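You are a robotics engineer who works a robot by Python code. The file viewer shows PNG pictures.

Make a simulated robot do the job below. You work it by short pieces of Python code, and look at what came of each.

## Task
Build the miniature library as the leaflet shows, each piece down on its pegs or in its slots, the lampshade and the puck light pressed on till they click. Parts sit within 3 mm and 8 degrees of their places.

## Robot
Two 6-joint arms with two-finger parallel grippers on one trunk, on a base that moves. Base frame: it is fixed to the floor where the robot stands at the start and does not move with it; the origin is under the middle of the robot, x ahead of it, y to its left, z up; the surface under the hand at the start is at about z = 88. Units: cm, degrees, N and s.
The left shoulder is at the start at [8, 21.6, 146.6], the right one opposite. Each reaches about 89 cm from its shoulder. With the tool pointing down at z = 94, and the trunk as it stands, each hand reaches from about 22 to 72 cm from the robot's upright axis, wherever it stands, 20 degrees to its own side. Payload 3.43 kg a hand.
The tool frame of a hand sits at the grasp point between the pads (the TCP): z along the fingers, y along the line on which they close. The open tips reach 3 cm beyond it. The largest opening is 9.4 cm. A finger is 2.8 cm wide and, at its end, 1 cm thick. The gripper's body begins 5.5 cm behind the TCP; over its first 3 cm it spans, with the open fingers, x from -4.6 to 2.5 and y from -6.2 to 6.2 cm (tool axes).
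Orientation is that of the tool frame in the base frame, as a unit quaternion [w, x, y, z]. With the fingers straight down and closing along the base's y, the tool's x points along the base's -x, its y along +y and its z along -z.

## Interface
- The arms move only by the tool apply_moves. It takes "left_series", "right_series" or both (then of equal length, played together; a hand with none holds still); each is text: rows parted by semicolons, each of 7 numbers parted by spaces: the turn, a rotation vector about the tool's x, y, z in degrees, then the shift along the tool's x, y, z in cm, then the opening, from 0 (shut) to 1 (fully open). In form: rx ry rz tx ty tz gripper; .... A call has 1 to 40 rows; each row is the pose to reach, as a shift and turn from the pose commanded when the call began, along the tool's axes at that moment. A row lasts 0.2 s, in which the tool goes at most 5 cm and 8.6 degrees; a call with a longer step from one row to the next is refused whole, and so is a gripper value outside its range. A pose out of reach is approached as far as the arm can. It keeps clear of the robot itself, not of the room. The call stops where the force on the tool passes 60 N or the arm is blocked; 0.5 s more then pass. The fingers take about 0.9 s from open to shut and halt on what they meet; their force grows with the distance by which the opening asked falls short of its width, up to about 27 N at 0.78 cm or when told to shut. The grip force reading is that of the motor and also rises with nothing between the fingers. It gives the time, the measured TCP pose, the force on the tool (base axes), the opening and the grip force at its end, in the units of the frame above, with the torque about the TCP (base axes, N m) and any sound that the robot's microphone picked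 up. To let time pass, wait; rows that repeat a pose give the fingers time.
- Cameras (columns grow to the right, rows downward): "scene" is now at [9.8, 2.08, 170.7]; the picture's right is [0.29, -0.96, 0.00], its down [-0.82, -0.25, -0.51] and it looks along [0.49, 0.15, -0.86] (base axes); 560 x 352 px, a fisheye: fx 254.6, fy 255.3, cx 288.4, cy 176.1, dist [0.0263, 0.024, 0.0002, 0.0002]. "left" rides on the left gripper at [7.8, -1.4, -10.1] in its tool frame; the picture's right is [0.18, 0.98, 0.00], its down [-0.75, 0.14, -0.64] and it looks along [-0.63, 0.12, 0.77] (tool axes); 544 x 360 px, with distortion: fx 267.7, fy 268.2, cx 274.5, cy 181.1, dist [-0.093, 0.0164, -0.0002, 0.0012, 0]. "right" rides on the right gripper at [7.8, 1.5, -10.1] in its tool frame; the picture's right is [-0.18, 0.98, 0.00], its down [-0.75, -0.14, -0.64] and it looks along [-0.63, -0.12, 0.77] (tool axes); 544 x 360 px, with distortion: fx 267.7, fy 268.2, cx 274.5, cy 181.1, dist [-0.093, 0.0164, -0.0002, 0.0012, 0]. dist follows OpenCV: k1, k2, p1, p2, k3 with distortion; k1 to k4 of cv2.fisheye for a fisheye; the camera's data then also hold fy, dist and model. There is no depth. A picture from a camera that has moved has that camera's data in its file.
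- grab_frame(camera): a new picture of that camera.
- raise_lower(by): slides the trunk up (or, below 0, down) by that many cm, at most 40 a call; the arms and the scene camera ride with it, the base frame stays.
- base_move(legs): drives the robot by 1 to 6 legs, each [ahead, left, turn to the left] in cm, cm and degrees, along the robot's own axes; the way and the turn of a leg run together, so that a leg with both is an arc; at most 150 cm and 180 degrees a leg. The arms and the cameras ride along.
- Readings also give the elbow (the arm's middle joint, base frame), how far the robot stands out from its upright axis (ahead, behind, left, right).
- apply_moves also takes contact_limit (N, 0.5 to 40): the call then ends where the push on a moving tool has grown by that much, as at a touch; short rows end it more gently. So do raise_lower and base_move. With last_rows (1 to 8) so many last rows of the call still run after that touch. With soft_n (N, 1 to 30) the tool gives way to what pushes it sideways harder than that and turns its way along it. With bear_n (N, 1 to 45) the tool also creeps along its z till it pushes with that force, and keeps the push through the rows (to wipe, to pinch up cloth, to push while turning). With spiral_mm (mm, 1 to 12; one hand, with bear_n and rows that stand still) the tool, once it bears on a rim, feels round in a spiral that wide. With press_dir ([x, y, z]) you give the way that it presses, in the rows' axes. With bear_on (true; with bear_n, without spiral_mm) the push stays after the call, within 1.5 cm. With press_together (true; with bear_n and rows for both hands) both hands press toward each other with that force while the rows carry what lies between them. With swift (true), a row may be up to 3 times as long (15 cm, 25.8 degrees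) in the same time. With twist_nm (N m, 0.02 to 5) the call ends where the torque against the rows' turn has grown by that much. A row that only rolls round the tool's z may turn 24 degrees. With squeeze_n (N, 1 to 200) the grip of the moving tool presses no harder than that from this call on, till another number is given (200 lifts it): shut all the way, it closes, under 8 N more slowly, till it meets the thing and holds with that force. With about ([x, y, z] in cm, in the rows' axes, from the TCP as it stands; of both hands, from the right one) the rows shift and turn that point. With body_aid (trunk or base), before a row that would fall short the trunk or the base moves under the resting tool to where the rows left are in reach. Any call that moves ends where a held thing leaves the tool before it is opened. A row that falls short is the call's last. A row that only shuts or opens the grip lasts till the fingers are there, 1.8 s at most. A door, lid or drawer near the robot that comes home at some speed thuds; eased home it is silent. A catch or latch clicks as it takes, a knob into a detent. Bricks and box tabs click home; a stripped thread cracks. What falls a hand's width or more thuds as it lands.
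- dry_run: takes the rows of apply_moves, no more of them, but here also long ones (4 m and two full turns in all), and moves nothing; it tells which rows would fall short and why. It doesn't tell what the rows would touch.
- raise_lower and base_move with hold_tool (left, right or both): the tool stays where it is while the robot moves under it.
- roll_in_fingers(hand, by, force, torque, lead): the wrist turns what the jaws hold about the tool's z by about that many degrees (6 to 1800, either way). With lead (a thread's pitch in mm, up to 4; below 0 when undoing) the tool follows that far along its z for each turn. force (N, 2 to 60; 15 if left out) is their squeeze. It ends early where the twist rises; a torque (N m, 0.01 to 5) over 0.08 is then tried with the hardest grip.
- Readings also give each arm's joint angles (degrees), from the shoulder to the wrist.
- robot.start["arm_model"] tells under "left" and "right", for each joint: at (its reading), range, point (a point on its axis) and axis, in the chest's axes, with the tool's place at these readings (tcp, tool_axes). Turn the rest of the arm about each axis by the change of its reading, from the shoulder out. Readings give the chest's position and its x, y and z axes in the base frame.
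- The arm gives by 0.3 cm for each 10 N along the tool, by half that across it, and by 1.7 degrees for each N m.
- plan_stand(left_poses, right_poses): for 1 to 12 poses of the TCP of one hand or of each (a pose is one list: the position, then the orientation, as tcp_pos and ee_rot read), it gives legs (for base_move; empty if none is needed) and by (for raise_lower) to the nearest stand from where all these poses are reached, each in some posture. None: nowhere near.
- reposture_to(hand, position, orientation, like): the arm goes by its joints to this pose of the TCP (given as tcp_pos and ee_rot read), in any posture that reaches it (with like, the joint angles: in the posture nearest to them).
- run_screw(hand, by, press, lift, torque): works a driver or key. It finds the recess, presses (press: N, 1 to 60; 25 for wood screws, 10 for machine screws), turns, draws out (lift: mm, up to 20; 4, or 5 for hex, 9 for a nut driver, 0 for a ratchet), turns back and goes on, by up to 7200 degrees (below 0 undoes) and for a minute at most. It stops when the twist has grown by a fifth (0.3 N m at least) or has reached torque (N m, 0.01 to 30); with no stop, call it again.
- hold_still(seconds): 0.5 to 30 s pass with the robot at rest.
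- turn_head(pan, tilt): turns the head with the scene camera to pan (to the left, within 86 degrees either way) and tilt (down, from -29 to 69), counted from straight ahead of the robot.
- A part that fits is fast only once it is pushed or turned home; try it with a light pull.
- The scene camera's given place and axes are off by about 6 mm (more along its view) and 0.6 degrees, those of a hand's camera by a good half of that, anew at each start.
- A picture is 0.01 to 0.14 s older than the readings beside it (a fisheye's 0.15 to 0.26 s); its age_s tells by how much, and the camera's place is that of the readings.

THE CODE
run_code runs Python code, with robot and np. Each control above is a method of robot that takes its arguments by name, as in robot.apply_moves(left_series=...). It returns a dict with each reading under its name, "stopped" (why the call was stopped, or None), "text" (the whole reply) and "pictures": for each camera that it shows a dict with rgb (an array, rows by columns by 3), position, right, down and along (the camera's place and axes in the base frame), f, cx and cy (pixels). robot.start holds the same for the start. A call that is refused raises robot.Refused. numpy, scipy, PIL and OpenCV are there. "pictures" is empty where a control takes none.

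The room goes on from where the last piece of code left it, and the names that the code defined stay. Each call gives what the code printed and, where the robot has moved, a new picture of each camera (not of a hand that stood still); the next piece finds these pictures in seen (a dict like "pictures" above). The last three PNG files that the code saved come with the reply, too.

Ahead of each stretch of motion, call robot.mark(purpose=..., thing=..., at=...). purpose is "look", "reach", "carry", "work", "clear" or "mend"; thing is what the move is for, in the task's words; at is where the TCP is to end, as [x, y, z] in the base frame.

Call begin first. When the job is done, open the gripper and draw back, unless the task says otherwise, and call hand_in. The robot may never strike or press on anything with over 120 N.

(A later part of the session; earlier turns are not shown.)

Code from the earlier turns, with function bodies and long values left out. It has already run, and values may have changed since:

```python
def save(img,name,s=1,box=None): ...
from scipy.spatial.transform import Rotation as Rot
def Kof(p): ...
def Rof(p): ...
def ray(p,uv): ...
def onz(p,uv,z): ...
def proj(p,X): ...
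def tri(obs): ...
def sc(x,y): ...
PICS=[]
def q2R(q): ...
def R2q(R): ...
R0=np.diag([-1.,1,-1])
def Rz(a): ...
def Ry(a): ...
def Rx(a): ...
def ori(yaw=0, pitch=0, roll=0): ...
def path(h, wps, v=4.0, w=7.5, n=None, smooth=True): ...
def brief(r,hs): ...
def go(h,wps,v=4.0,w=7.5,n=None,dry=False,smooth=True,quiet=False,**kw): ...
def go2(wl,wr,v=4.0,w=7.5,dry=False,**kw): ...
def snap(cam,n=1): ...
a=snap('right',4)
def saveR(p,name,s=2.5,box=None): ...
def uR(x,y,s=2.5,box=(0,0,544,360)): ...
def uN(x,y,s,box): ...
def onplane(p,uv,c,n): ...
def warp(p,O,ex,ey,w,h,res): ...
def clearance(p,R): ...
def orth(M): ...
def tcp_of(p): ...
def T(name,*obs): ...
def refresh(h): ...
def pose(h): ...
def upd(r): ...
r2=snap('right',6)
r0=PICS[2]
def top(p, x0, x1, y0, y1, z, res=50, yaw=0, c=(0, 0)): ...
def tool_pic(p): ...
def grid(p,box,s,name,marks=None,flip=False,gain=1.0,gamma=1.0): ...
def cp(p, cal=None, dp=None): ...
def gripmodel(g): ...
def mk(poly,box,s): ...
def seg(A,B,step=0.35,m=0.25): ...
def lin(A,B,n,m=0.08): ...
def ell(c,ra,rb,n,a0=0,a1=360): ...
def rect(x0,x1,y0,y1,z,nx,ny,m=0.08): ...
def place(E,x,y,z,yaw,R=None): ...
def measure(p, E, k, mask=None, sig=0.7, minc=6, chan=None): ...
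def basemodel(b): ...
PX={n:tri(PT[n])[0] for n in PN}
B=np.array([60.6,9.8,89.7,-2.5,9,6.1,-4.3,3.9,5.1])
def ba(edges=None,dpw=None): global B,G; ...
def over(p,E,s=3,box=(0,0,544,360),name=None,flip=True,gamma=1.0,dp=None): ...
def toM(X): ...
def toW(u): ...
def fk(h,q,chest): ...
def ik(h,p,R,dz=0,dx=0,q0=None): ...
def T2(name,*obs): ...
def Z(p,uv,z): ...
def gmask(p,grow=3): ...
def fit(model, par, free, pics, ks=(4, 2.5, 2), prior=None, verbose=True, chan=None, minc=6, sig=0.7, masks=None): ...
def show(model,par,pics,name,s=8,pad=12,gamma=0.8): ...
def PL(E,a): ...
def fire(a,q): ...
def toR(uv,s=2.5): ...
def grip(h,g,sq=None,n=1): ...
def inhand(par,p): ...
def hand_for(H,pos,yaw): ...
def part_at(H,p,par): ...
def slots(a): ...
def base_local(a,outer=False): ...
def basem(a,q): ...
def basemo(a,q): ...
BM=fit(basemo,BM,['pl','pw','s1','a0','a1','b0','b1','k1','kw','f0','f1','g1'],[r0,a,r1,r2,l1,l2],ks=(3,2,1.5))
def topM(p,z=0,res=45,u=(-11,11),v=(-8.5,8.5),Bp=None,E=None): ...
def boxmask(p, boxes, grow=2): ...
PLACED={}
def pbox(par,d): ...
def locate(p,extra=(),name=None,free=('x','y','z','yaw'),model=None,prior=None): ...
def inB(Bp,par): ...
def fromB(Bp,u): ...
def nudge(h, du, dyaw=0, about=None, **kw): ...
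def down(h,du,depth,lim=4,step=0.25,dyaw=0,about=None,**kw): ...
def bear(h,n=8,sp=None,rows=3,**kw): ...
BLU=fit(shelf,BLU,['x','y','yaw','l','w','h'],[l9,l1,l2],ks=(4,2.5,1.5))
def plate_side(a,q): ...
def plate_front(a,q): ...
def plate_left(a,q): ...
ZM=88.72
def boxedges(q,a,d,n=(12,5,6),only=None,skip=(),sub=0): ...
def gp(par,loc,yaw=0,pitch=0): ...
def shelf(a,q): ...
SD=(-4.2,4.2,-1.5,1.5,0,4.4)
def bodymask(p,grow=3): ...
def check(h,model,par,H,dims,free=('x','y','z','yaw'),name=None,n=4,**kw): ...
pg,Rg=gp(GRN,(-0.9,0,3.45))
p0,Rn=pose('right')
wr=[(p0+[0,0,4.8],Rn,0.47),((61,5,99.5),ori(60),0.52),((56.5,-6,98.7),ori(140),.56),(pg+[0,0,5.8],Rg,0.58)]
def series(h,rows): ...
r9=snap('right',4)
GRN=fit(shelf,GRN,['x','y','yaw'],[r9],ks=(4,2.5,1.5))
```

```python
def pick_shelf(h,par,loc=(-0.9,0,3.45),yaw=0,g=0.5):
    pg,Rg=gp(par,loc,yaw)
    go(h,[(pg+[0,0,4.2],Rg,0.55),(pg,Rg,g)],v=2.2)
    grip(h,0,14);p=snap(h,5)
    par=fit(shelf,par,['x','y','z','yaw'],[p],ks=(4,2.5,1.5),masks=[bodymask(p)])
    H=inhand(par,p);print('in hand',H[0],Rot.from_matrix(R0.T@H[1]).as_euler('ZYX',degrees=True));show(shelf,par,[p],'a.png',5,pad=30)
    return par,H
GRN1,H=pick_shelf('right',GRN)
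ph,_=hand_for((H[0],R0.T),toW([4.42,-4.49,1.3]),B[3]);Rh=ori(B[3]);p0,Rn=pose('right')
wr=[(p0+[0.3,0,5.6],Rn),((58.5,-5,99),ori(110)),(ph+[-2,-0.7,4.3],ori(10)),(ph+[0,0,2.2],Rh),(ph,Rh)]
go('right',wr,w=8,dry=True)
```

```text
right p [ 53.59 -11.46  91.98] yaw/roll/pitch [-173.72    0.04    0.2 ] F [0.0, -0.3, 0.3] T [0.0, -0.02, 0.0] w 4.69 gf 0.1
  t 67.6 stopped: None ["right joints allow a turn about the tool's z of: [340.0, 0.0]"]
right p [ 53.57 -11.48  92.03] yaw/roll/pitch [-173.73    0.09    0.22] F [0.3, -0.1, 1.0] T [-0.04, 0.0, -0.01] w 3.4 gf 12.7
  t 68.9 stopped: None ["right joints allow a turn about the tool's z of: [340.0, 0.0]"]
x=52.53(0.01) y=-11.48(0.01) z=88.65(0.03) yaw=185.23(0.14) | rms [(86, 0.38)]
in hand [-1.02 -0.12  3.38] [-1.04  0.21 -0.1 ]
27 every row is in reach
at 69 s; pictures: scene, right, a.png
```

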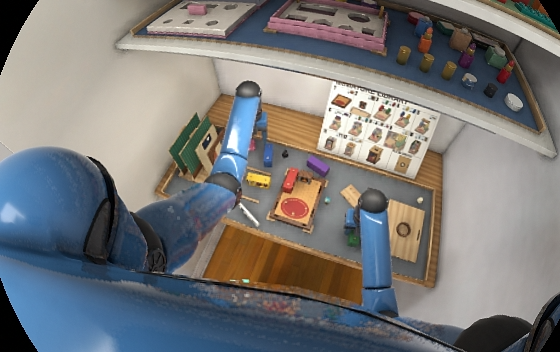

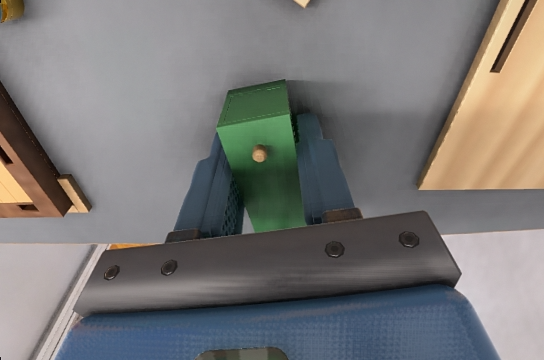

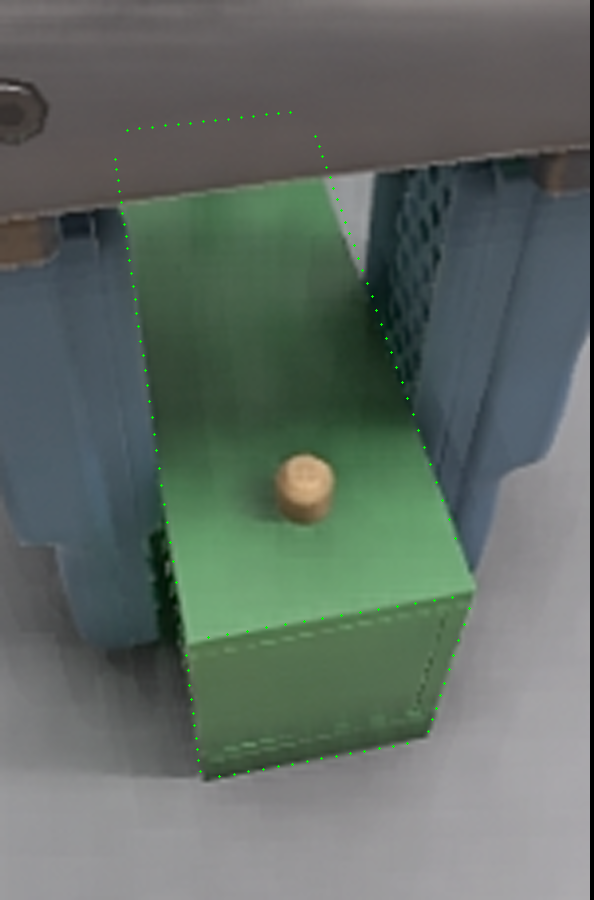

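```python
H=(np.array([H[0][0],-0.05,H[0][2]]),R0.T)
ph,Rh=hand_for(H,toW([4.42,-4.49,1.3]),B[3])
wr=[(p0+[0.3,0,5.6],Rn),((58.5,-5,99),ori(110)),(ph+[-2,-0.7,4.3],ori(10)),(ph+[0,0,2.2],Rh),(ph,Rh)]
robot.mark(purpose='carry',thing='green bookcase',at=list(ph))
go('right',wr,w=8)
p,Ph,Bp,u=check('right',shelf,GRN1,H,SD,name='a.png');show(shelf,Ph,[p],'b.png',5,pad=30);print(inhand(Ph,p)[0])
```

```text
right p [63.63  5.64 95.32] yaw/roll/pitch [-2.83 -0.07  0.07] F [-0.4, 0.1, 0.3] T [0.02, 0.02, 0.03] w 3.39 gf 13.7
  t 74.8 stopped: None ["right joints allow a turn about the tool's z of: [130.0, -200.0]"]
x=64.65(0.01) y=5.54(0.01) z=91.98(0.03) yaw=-2.64(0.14) | rms [(80, 0.18)]
x=60.53(0.01) y=10.08(0.01) z=90.45(0.02) yaw=-2.50(0.12) | rms [(62, 0.23)]
part in plate frame [ 4.31 -4.35  1.53 -0.14] tilt -0.1 -0.1  by readings [ 4.39 -4.31  1.43  0.06]
[-1.02 -0.04  3.34]
at 75 s; pictures: scene, right, a.png, b.png
```

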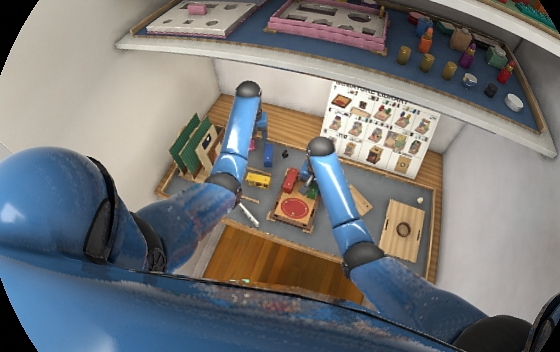

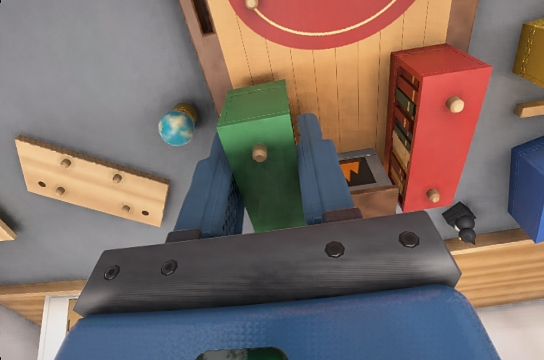

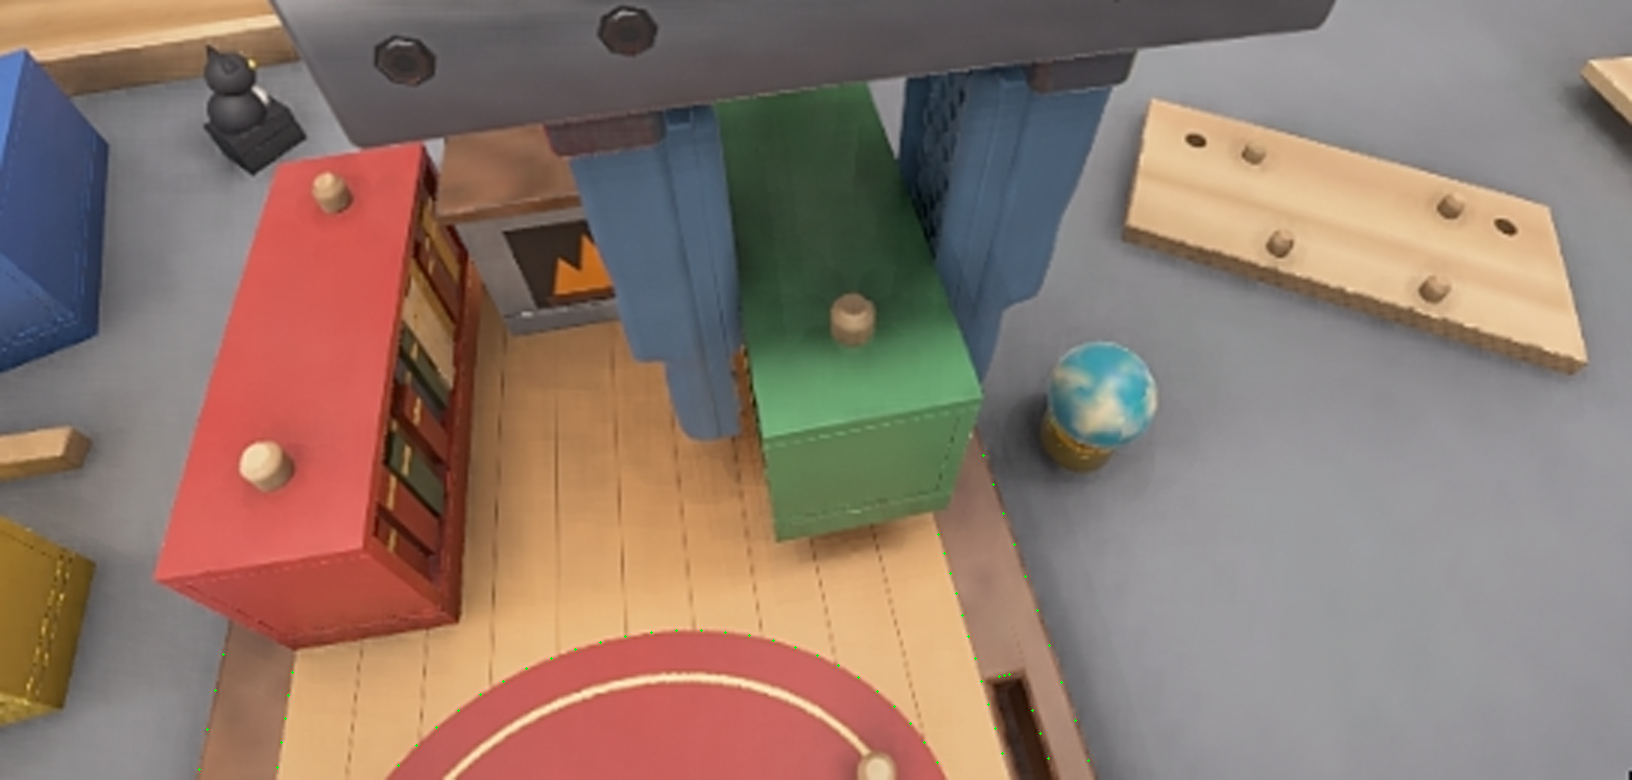

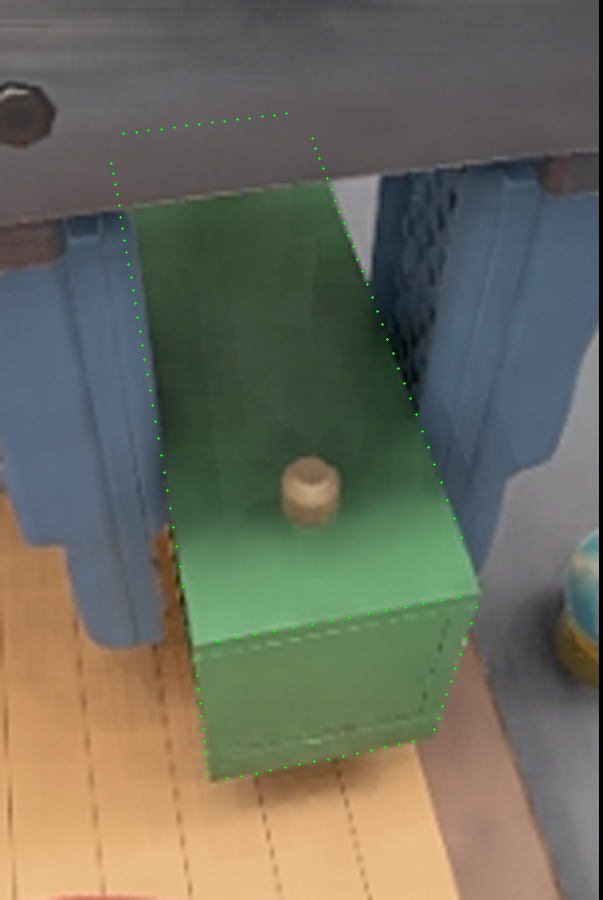

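```python
def placed(name,u,yaw=0,Bp=None,**kw):
    Bp=Bp or BM;X=fromB(Bp,u);return dict(x=X[0],y=X[1],z=X[2],yaw=Bp['yaw']+yaw,tag=name,**kw)
SH=dict(l=4.2,w=1.5,h=4.0)
Rr=fit(shelf,placed('redP',[4.42,4.49,0],0,Bp,**SH),['x','y','z','yaw'],[p],ks=(2,1.5));print('red',inB(Bp,Rr))
def seat(h,model,par,H,dims,tg,u,Ph,hover=0.68,tol=0.13,over=0.35,ytol=True,lim=4,chk=None,**kw):
    chk=chk or check
    tg=np.array(tg,float);dy=((tg[3]-u[3]+180)%360-180) if ytol else 0
    nudge(h,[*(tg[:2]-u[:2]),tg[2]+hover-u[2]],dy,about=[Ph['x'],Ph['y'],0])
    p,Ph,Bp,u=chk(h,model,par,H,dims,**kw)
    if np.abs(tg[:2]-u[:2]).max()<tol:
        down(h,(tg[:2]-u[:2])*0.8,u[2]-tg[2]+over,lim=lim)
        p,Ph,Bp,u=chk(h,model,par,H,dims,name='a.png',**kw)
    else: print('NOT LOWERED')
    return p,Ph,Bp,u
p,Ph,Bp,u=seat('right',shelf,GRN1,H,SD,[4.42,-4.49,0,0],u,Ph)
```

```text
x=65.10(0.01) y=14.34(0.01) z=90.49(0.02) yaw=-2.44(0.07) | rms [(145, 0.16)]
red [4.38 4.46 0.03 0.06]
right p [63.59  5.5  94.49] yaw/roll/pitch [-2.74 -0.13  0.03] F [-0.9, 0.0, 0.4] T [0.02, 0.0, 0.05] w 3.39 gf 13.3
  t 75.5 stopped: None ["right joints allow a turn about the tool's z of: [130.0, -200.0]"]
x=64.59(0.01) y=5.41(0.01) z=91.17(0.03) yaw=-2.47(0.14) | rms [(81, 0.25)]
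x=60.40(0.01) y=10.06(0.01) z=90.54(0.02) yaw=-2.43(0.13) | rms [(61, 0.25)]
part in plate frame [ 4.38 -4.47  0.62 -0.04] tilt -0.1 -0.0  by readings [ 4.34 -4.44  0.61  0.24]
right p [63.6   5.42 93.85] yaw/roll/pitch [-2.78 -0.12  0.14] F [-1.9, -0.3, 0.7] T [0.02, -0.06, -0.02] w 3.39 gf 13.1
  t 76.9 stopped: stopped in row 4 (right hand): the force on the tool changed by as much as was asked; the commanded pose now lies on the row's line, as far along as the tool got ["right joints allow a turn about the tool's z of: [130.0, -200.0]", "stopped in row 4 (right hand): the force on the tool changed by as much as was asked; the commanded pose now lies on the row's line, as far along as the tool got"]
x=64.63(0.01) y=5.32(0.01) z=90.51(0.03) yaw=-2.64(0.14) | rms [(82, 0.14)]
x=60.45(0.01) y=9.97(0.01) z=90.46(0.02) yaw=-2.43(0.10) | rms [(60, 0.23)]
part in plate frame [ 4.37 -4.47  0.05 -0.21] tilt -0.1 -0.1  by readings [ 4.38 -4.53 -0.04  0.06]
at 77 s; pictures: scene, right, a.png
```

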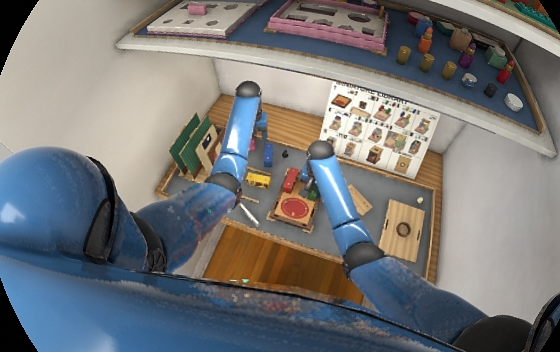

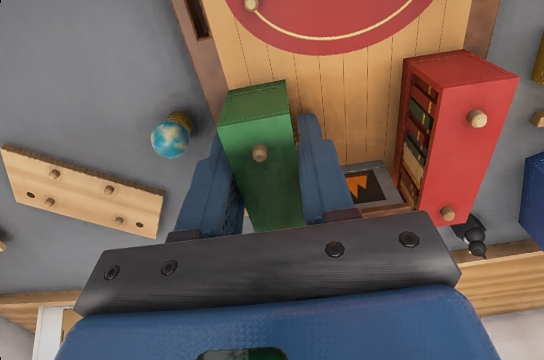

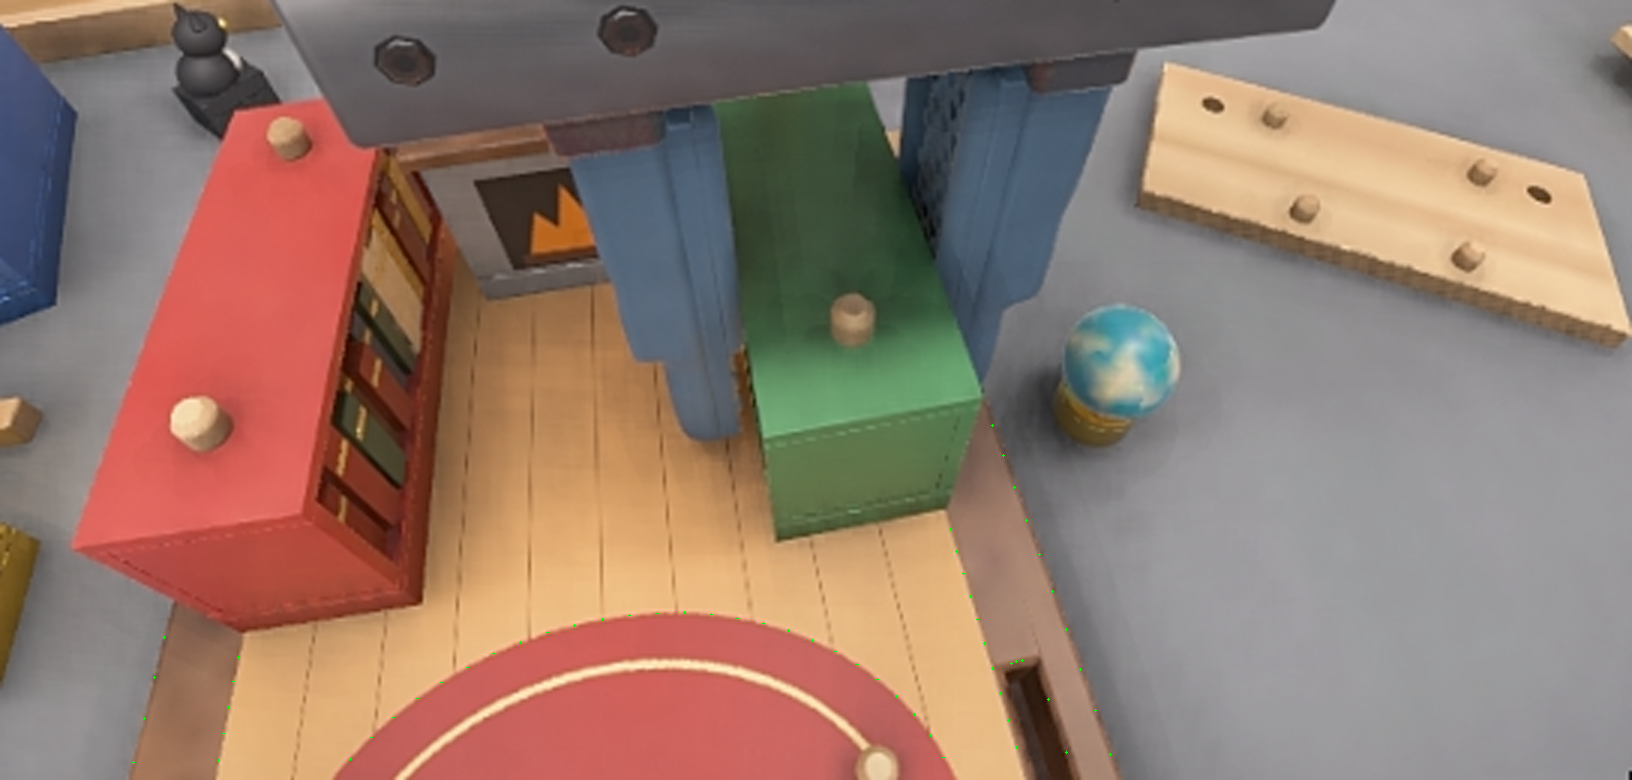

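```python
PLACED['grn']=(toW([4.42,-4.49,0]),B[3],SD)
r10=p;r11=PICS[-3]
zt=ZM+0.5
print([Z(r10,uN(1632-x,780-y,3,(0,0)),zt) for x,y in [(1164,65),(1584,175),(1632,338),(1140,192),(1213,104),(1540,194)]])
def gal(a,q):
    E=[boxedges(q,a,(a['x0'],a['x1'],-a['l'],a['l'],0,a['h']),n=(12,24,2),only=a.get('only'))]
    E+=[ell((0,s*a['hv'],a['h']),a['hr'],a['hr'],12) for s in(-1,1)]
    return PL(np.vstack(E),a)
hl,hr=Z(r10,uN(1632-1213,780-104,3,(0,0)),zt),Z(r10,uN(1632-1540,780-194,3,(0,0)),zt);c=(hl+hr)/2;d=hl-hr
GAL=dict(x=c[0],y=c[1],z=ZM,yaw=np.degrees(np.arctan2(-d[0],d[1])),x0=-4.2,x1=1.3,l=5.8,h=.5,hv=4.49,hr=.33,tag='gal');print(GAL)
G1=fit(gal,GAL,['x','y','yaw','x0','x1','l','h','hv','hr'],[a],ks=(4,2,1.5));show(gal,G1,[a],'a.png',9)
G2=fit(gal,GAL,['x','y','yaw','x0','x1','l','h','hv','hr'],[r11],ks=(4,2,1.5));show(gal,G2,[r11],'b.png',9)
l16=snap('left',4)
BLU=fit(shelf,dict(BLU,z=ZM,yaw=-165,tag='blu2',**SH),['x','y','yaw'],[l16],ks=(5,3,1.5));show(shelf,BLU,[l16],'c.png',6)
```

```text
[array([72.03, -7.44, 89.22]), array([ 64.98, -17.3 ,  89.22]), array([ 60.26, -13.74,  89.22]), array([67.42, -4.04, 89.22]), array([70.08, -7.94, 89.22]), array([ 64.7 , -15.26,  89.22])]
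{'x': np.float64(67.39186814025717), 'y': np.float64(-11.59775472558227), 'z': 88.72, 'yaw': np.float64(-36.286752029609), 'x0': -4.2, 'x1': 1.3, 'l': 5.8, 'h': 0.5, 'hv': 4.49, 'hr': 0.33, 'tag': 'gal'}
x=67.48(0.04) y=-11.35(0.03) yaw=-36.22(0.12) x0=-4.31(0.03) x1=1.54(0.03) l=5.84(0.03) h=-0.01(0.04) hv=4.88(0.03) hr=0.29(0.02) | rms [(118, 0.14)]
x=67.79(0.02) y=-11.95(0.02) yaw=-36.16(0.11) x0=-4.43(0.03) x1=1.54(0.03) l=6.21(0.01) h=0.00(0.02) hv=4.65(0.02) hr=0.30(0.01) | rms [(134, 0.13)]
x=74.63(0.02) y=26.11(0.01) yaw=-164.78(0.16) | rms [(77, 0.24)]
at 77 s; pictures: a.png, b.png, c.png
```

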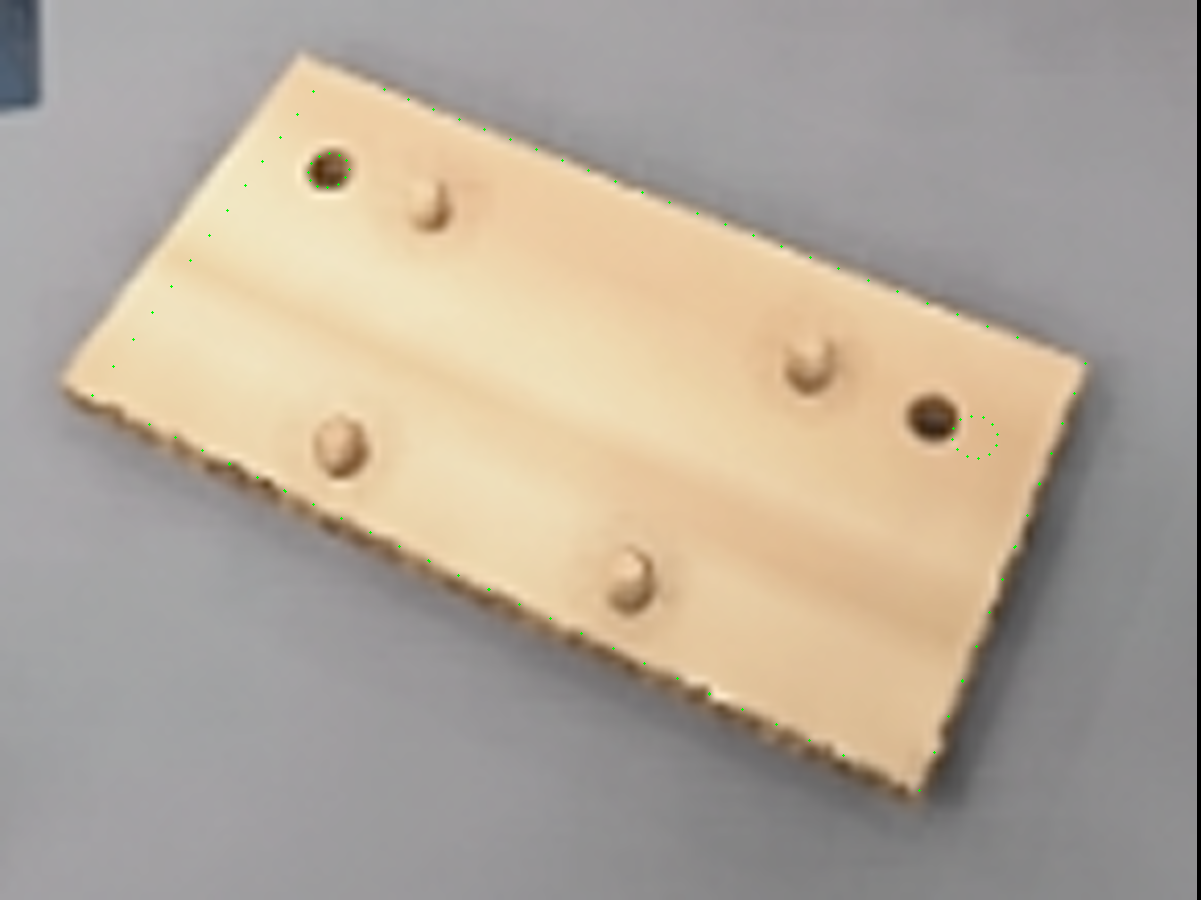

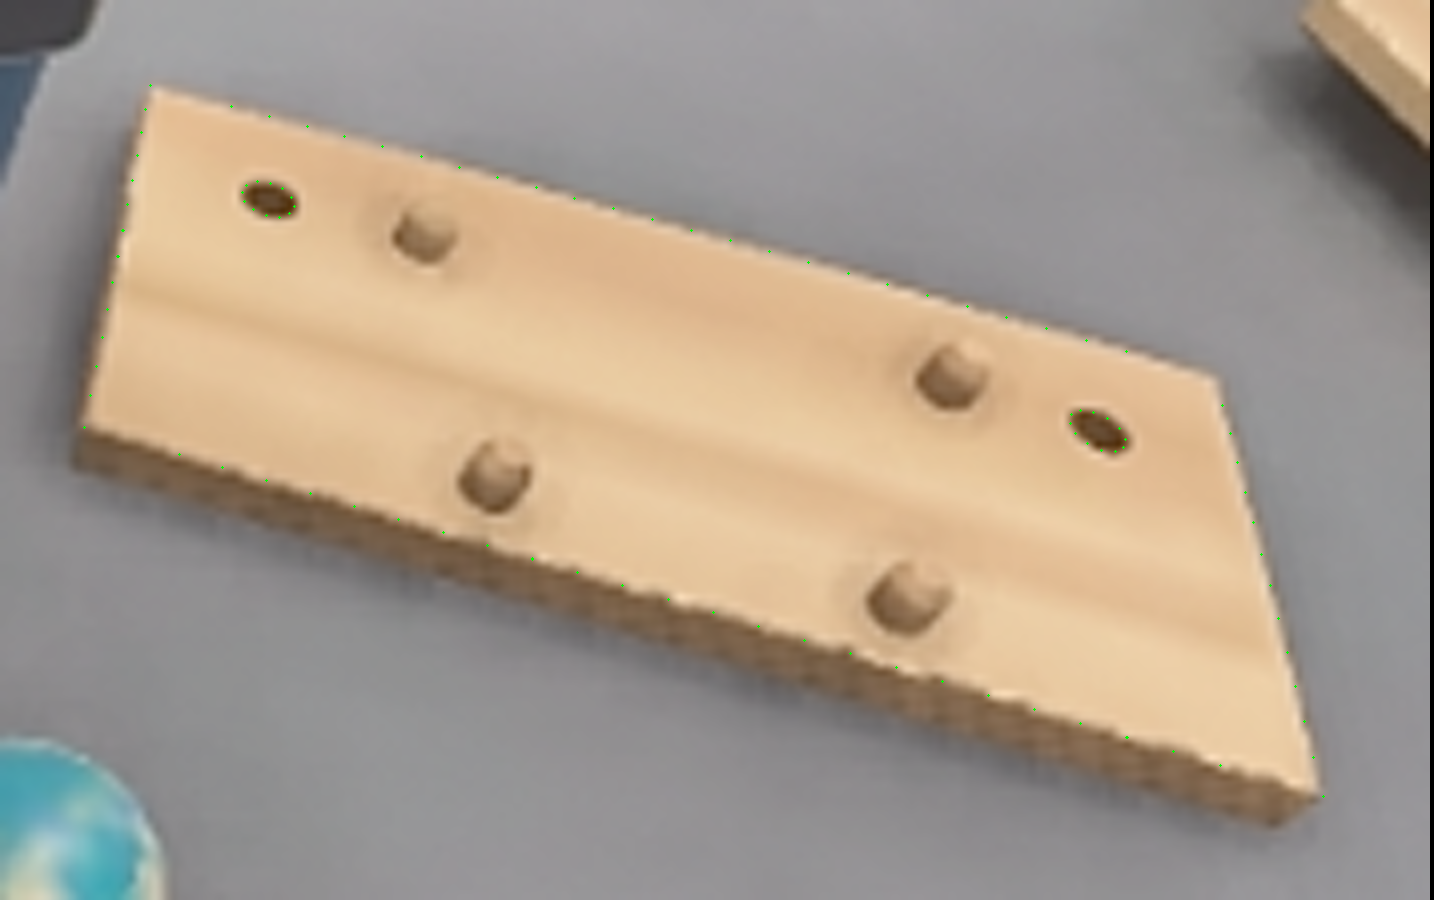

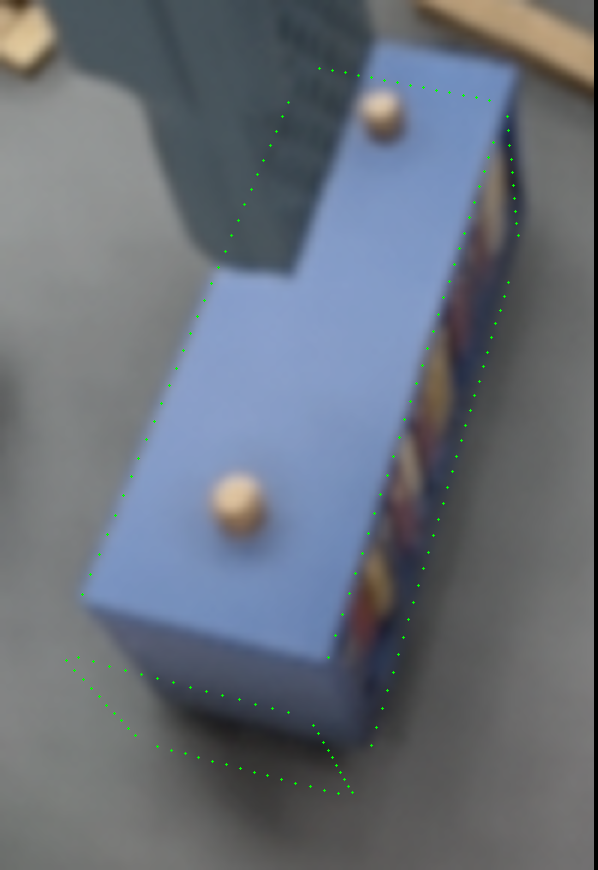

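```python
print('rack corner',Z(l16,uR(856,799),90.4),'was 74.49 36.86')
print('yellow pegs',Z(l16,uR(644,336),93.15),Z(l16,uR(772,375),93.15),'was',PX['yelR'],PX['yelL'])
print('blue pegs',Z(l16,uR(572,516),93.15),Z(l16,uR(513,680),93.15),'was 71.6 25.4 / 77.15 26.85')
BLU=fit(shelf,dict(BLU,x=74.0,y=25.95),['x','y','yaw'],[l16],ks=(3,2,1.5));show(shelf,BLU,[l16],'c.png',6)
def gal(a,q):
    E=[rect(a['x0'],a['x1'],-a['l'],a['l'],a['h'],14,28)]+[ell((0,s*a['hv'],a['h']),a['hr'],a['hr'],12) for s in(-1,1)]
    return PL(np.vstack(E),a)
GAL.update(h=0.6,x0=-4.3,x1=1.5,l=6.0,hr=.3,x=67.35,y=-11.5)
G2=fit(gal,GAL,['x','y','yaw','x0','x1','l','hv','hr'],[r11],ks=(4,2,1.5))
G1=fit(gal,dict(G2,x=67.0,y=-11.1),['x','y','yaw','x0','x1','l','hv','hr'],[a],ks=(4,2,1.5));show(gal,G1,[a],'a.png',9)
```

```text
rack corner [74.49 36.53 90.4 ] was 74.49 36.86
yellow pegs [62.4  22.81 93.15] [62.08 28.41 93.15] was [62.65 23.09 93.15] [62.54 28.71 92.75]
blue pegs [71.36 25.12 93.15] [76.79 26.68 93.15] was 71.6 25.4 / 77.15 26.85
x=74.03(0.01) y=25.95(0.01) yaw=-164.72(0.15) | rms [(121, 0.31)]
x=67.37(0.02) y=-11.25(0.01) yaw=-36.14(0.13) x0=-4.27(0.02) x1=1.48(0.02) l=5.98(0.01) hv=4.49(0.02) hr=0.29(0.01) | rms [(108, 0.13)]
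x=67.28(0.02) y=-11.11(0.01) yaw=-36.20(0.12) x0=-4.22(0.02) x1=1.49(0.02) l=5.97(0.01) hv=4.48(0.02) hr=0.29(0.01) | rms [(108, 0.08)]
at 77 s; pictures: c.png, a.png
```

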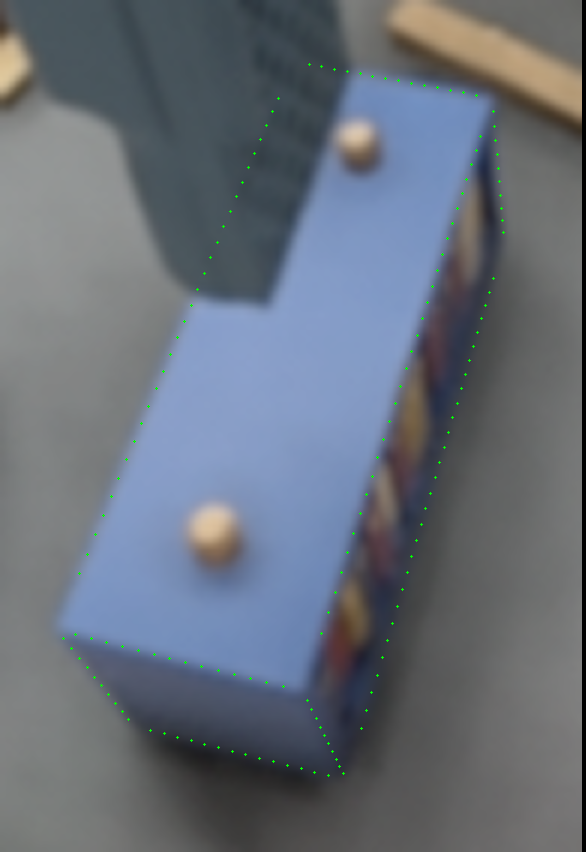

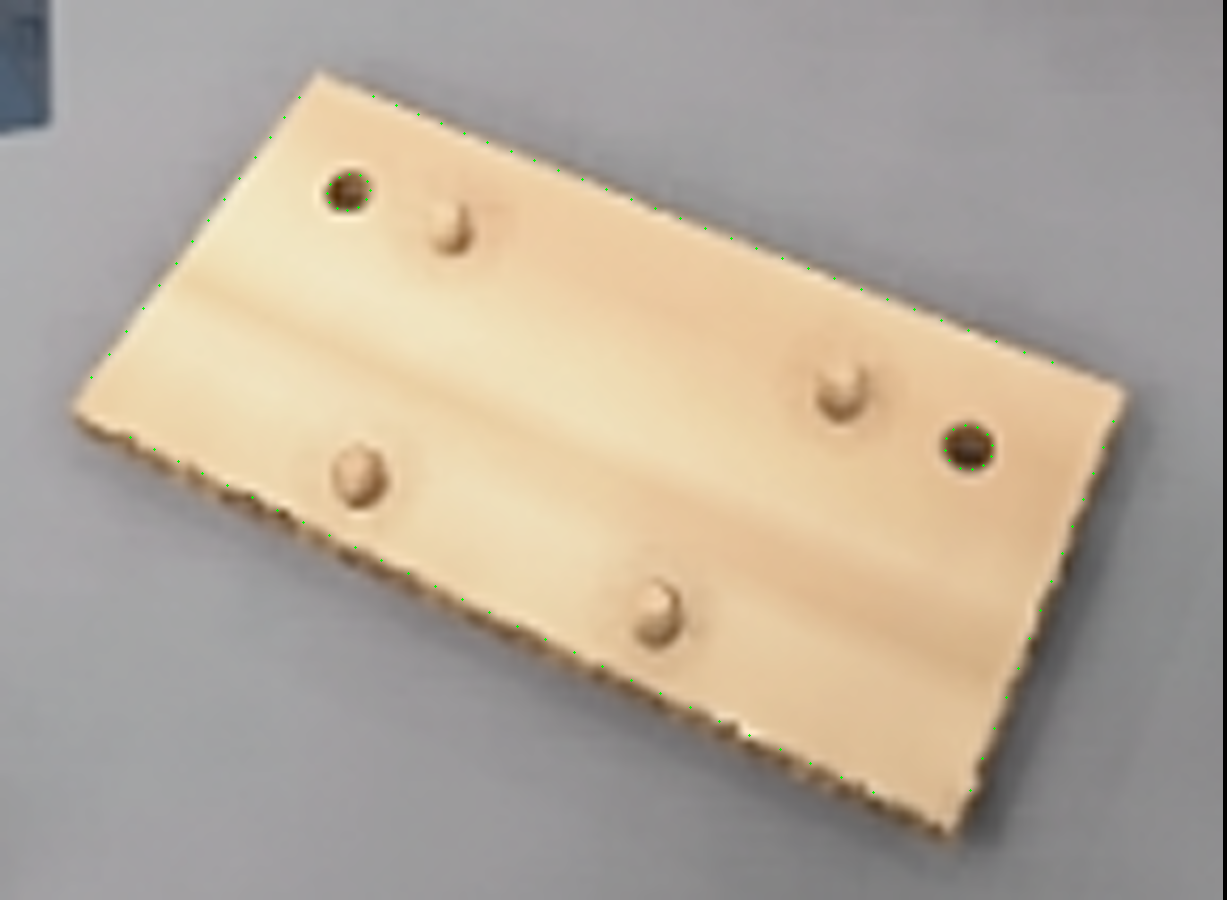

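```python
GAL=G2
robot.mark(purpose='clear',thing='green bookcase',at=list(pose('right')[0]+[0,0,5]))
grip('right',0.46)
p0,Rn=pose('right');pgG,RgG=gp(GAL,(-1.4,0,3.05),90);pg,Rg=gp(BLU,(-0.9,0,3.45))
wr=[(p0+[0,0,4.6],Rn,0.47),((65,-4,99),ori(25),0.65),(pgG+[0,0,5.5],RgG,0.78)]
wl=[(pg+[0,0,5.8],Rg,0.56)]
r=go2(wl,wr,dry=True)
if 'every row' in r['text']:
    robot.mark(purpose='reach',thing='blue bookcase',at=list(pg))
    go2(wl,wr)
    l17=snap('left',4);r12=snap('right',4)
    BLU=fit(shelf,BLU,['x','y','yaw'],[l17],ks=(4,2,1.5));show(shelf,BLU,[l17],'c.png',6)
    GAL=fit(gal,GAL,['x','y','yaw'],[r12],ks=(4,2,1.5));saveR(r12,'a.png')
```

```text
right p [63.79  5.34 93.94] yaw/roll/pitch [-2.79 -0.09  0.26] F [-0.1, -0.1, 0.4] T [-0.01, 0.02, -0.02] w 4.28 gf 0.0
  t 77.6 stopped: None ["right joints allow a turn about the tool's z of: [130.0, -200.0]"]
11 every row is in reach
left p [75.12 26.1  97.83] yaw/roll/pitch [-164.65   -0.28   -0.3 ] F [0.1, 0.4, -0.6] T [-0.01, -0.02, 0.01] w 5.28 gf 0.0
right p [ 66.18 -10.55  97.16] yaw/roll/pitch [53.99  0.34 -0.05] F [1.0, 0.4, 0.2] T [-0.02, -0.01, 0.0] w 7.31 gf 0.1
  t 80.8 stopped: None ["left joints allow a turn about the tool's z of: [0.0, -340.0]", "right joints allow a turn about the tool's z of: [210.0, -130.0]"]
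x=74.25(0.01) y=25.90(0.01) yaw=-164.69(0.10) | rms [(101, 0.25)]
x=67.23(0.01) y=-11.09(0.01) yaw=-36.25(0.10) | rms [(108, 0.34)]
at 81 s; pictures: scene, right, left, c.png, a.png
```

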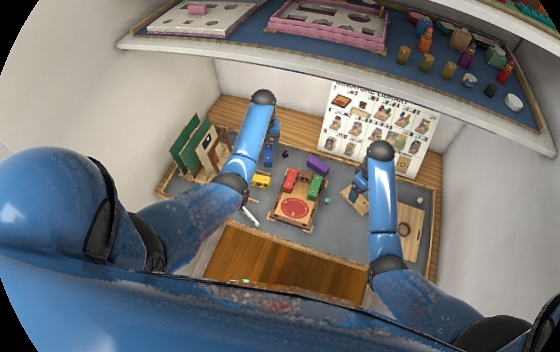

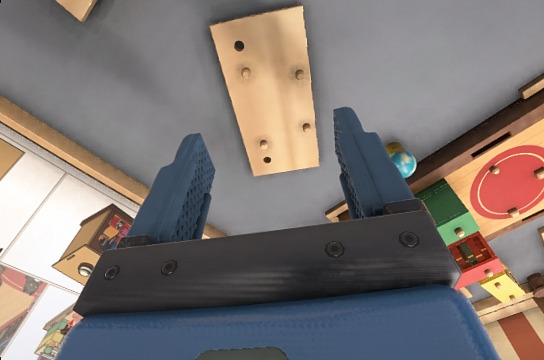

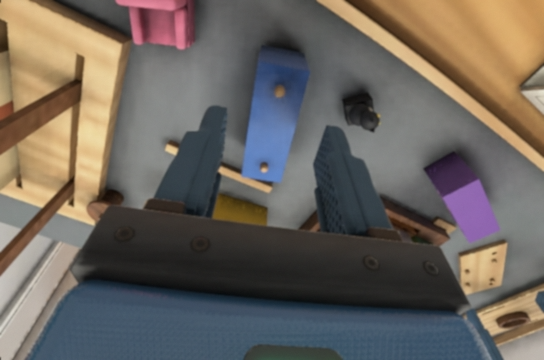

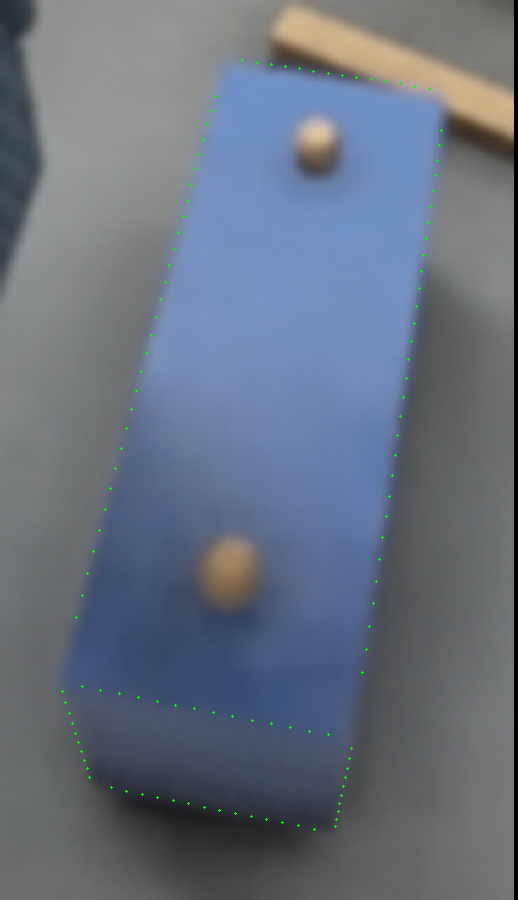

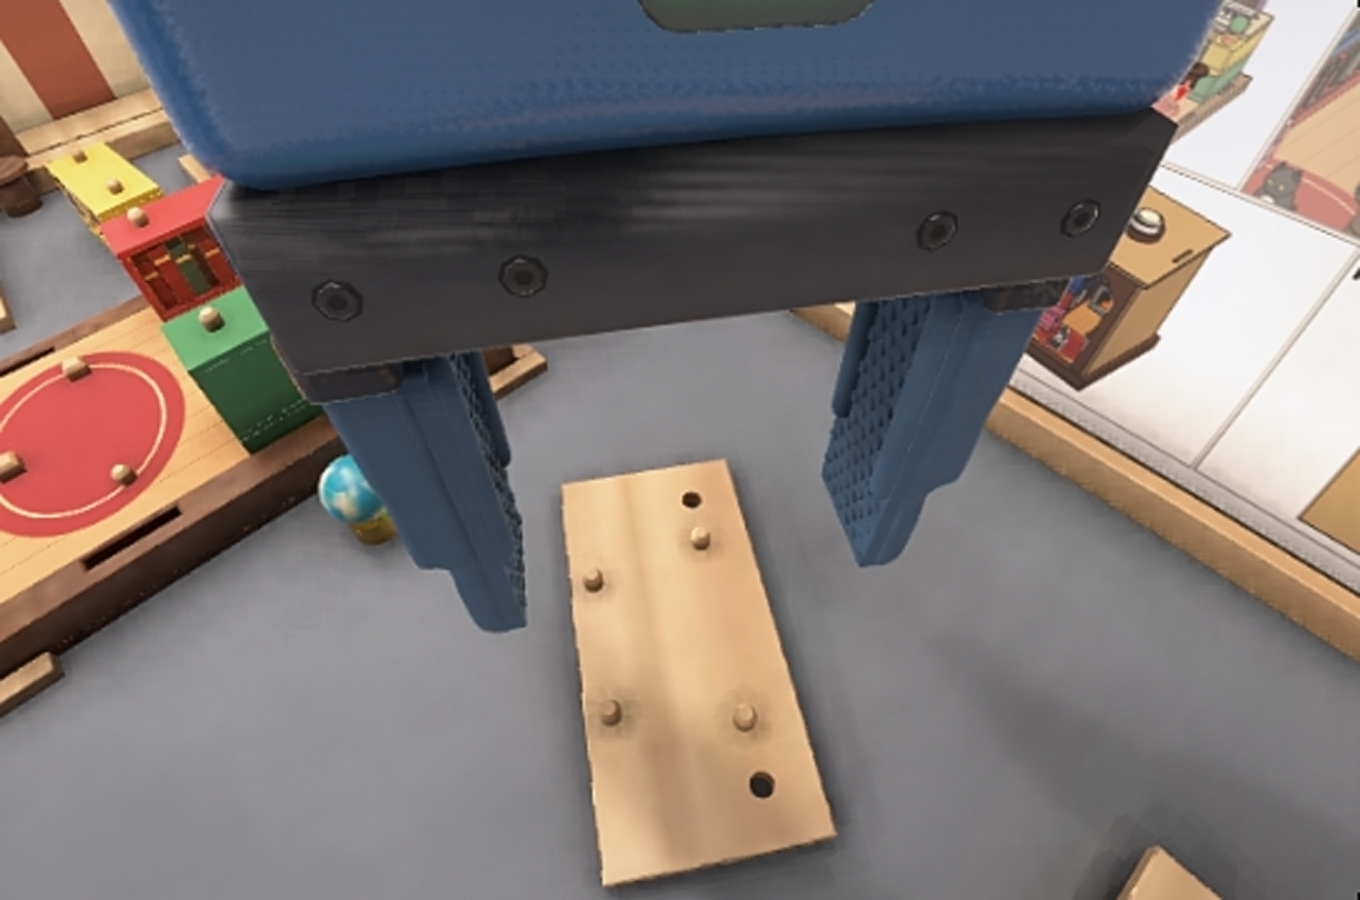

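```python
BLU1,H=pick_shelf('left',BLU)
H=(np.array([H[0][0],H[0][1]*0.5,H[0][2]]),R0.T)
ph,Rh=hand_for(H,toW([4.41,4.48,5.3]),B[3]);p0,Rn=pose('left')
wl=[(p0+[0,0,5.3],Rn),((71,21.5,100),ori(-100)),(ph+[0.8,0.8,1.0],ori(-20)),(ph,Rh)]
r=go('left',wl,w=8,dry=True)
if 'every row' in r['text']:
    robot.mark(purpose='carry',thing='blue bookcase',at=list(ph))
    go('left',wl,w=8)
    p,Ph,Bp,u=check('left',shelf,BLU1,H,SD,name='b.png');show(shelf,Ph,[p],'c.png',5,pad=30);print(inhand(Ph,p)[0])
```

```text
left p [74.94 26.21 92.31] yaw/roll/pitch [-164.67    0.2     0.29] F [1.0, -0.5, 0.9] T [-0.01, -0.01, -0.03] w 4.7 gf 0.1
  t 82.0 stopped: None ["left joints allow a turn about the tool's z of: [0.0, -340.0]"]
left p [74.95 26.21 92.34] yaw/roll/pitch [-164.66    0.2     0.27] F [0.6, 0.4, 0.8] T [-0.02, 0.03, 0.04] w 3.4 gf 12.1
  t 83.1 stopped: None ["left joints allow a turn about the tool's z of: [0.0, -340.0]"]
x=74.32(0.02) y=26.03(0.01) z=88.78(0.04) yaw=-164.67(0.12) | rms [(45, 0.23)]
in hand [-0.64 -0.01  3.56] [-0.01  0.27 -0.2 ]
23 every row is in reach
left p [64.53 14.65 99.43] yaw/roll/pitch [-2.9   0.03 -0.04] F [0.4, -0.3, -0.2] T [-0.01, 0.02, -0.01] w 3.38 gf 12.8
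  t 88.0 stopped: None ["left joints allow a turn about the tool's z of: [170.0, -160.0]"]
x=65.11(0.02) y=14.62(0.01) z=95.85(0.03) yaw=-3.07(0.10) | rms [(59, 0.33)]
x=60.54(0.01) y=10.10(0.01) z=90.36(0.03) yaw=-2.88(0.22) | rms [(35, 0.13)]
part in plate frame [ 4.34  4.75  5.49 -0.19] tilt 0.0 0.0  by readings [ 4.43  4.78  5.29 -0.37]
[-0.58  0.    3.58]
at 88 s; pictures: scene, left, a.png, b.png, c.png
```

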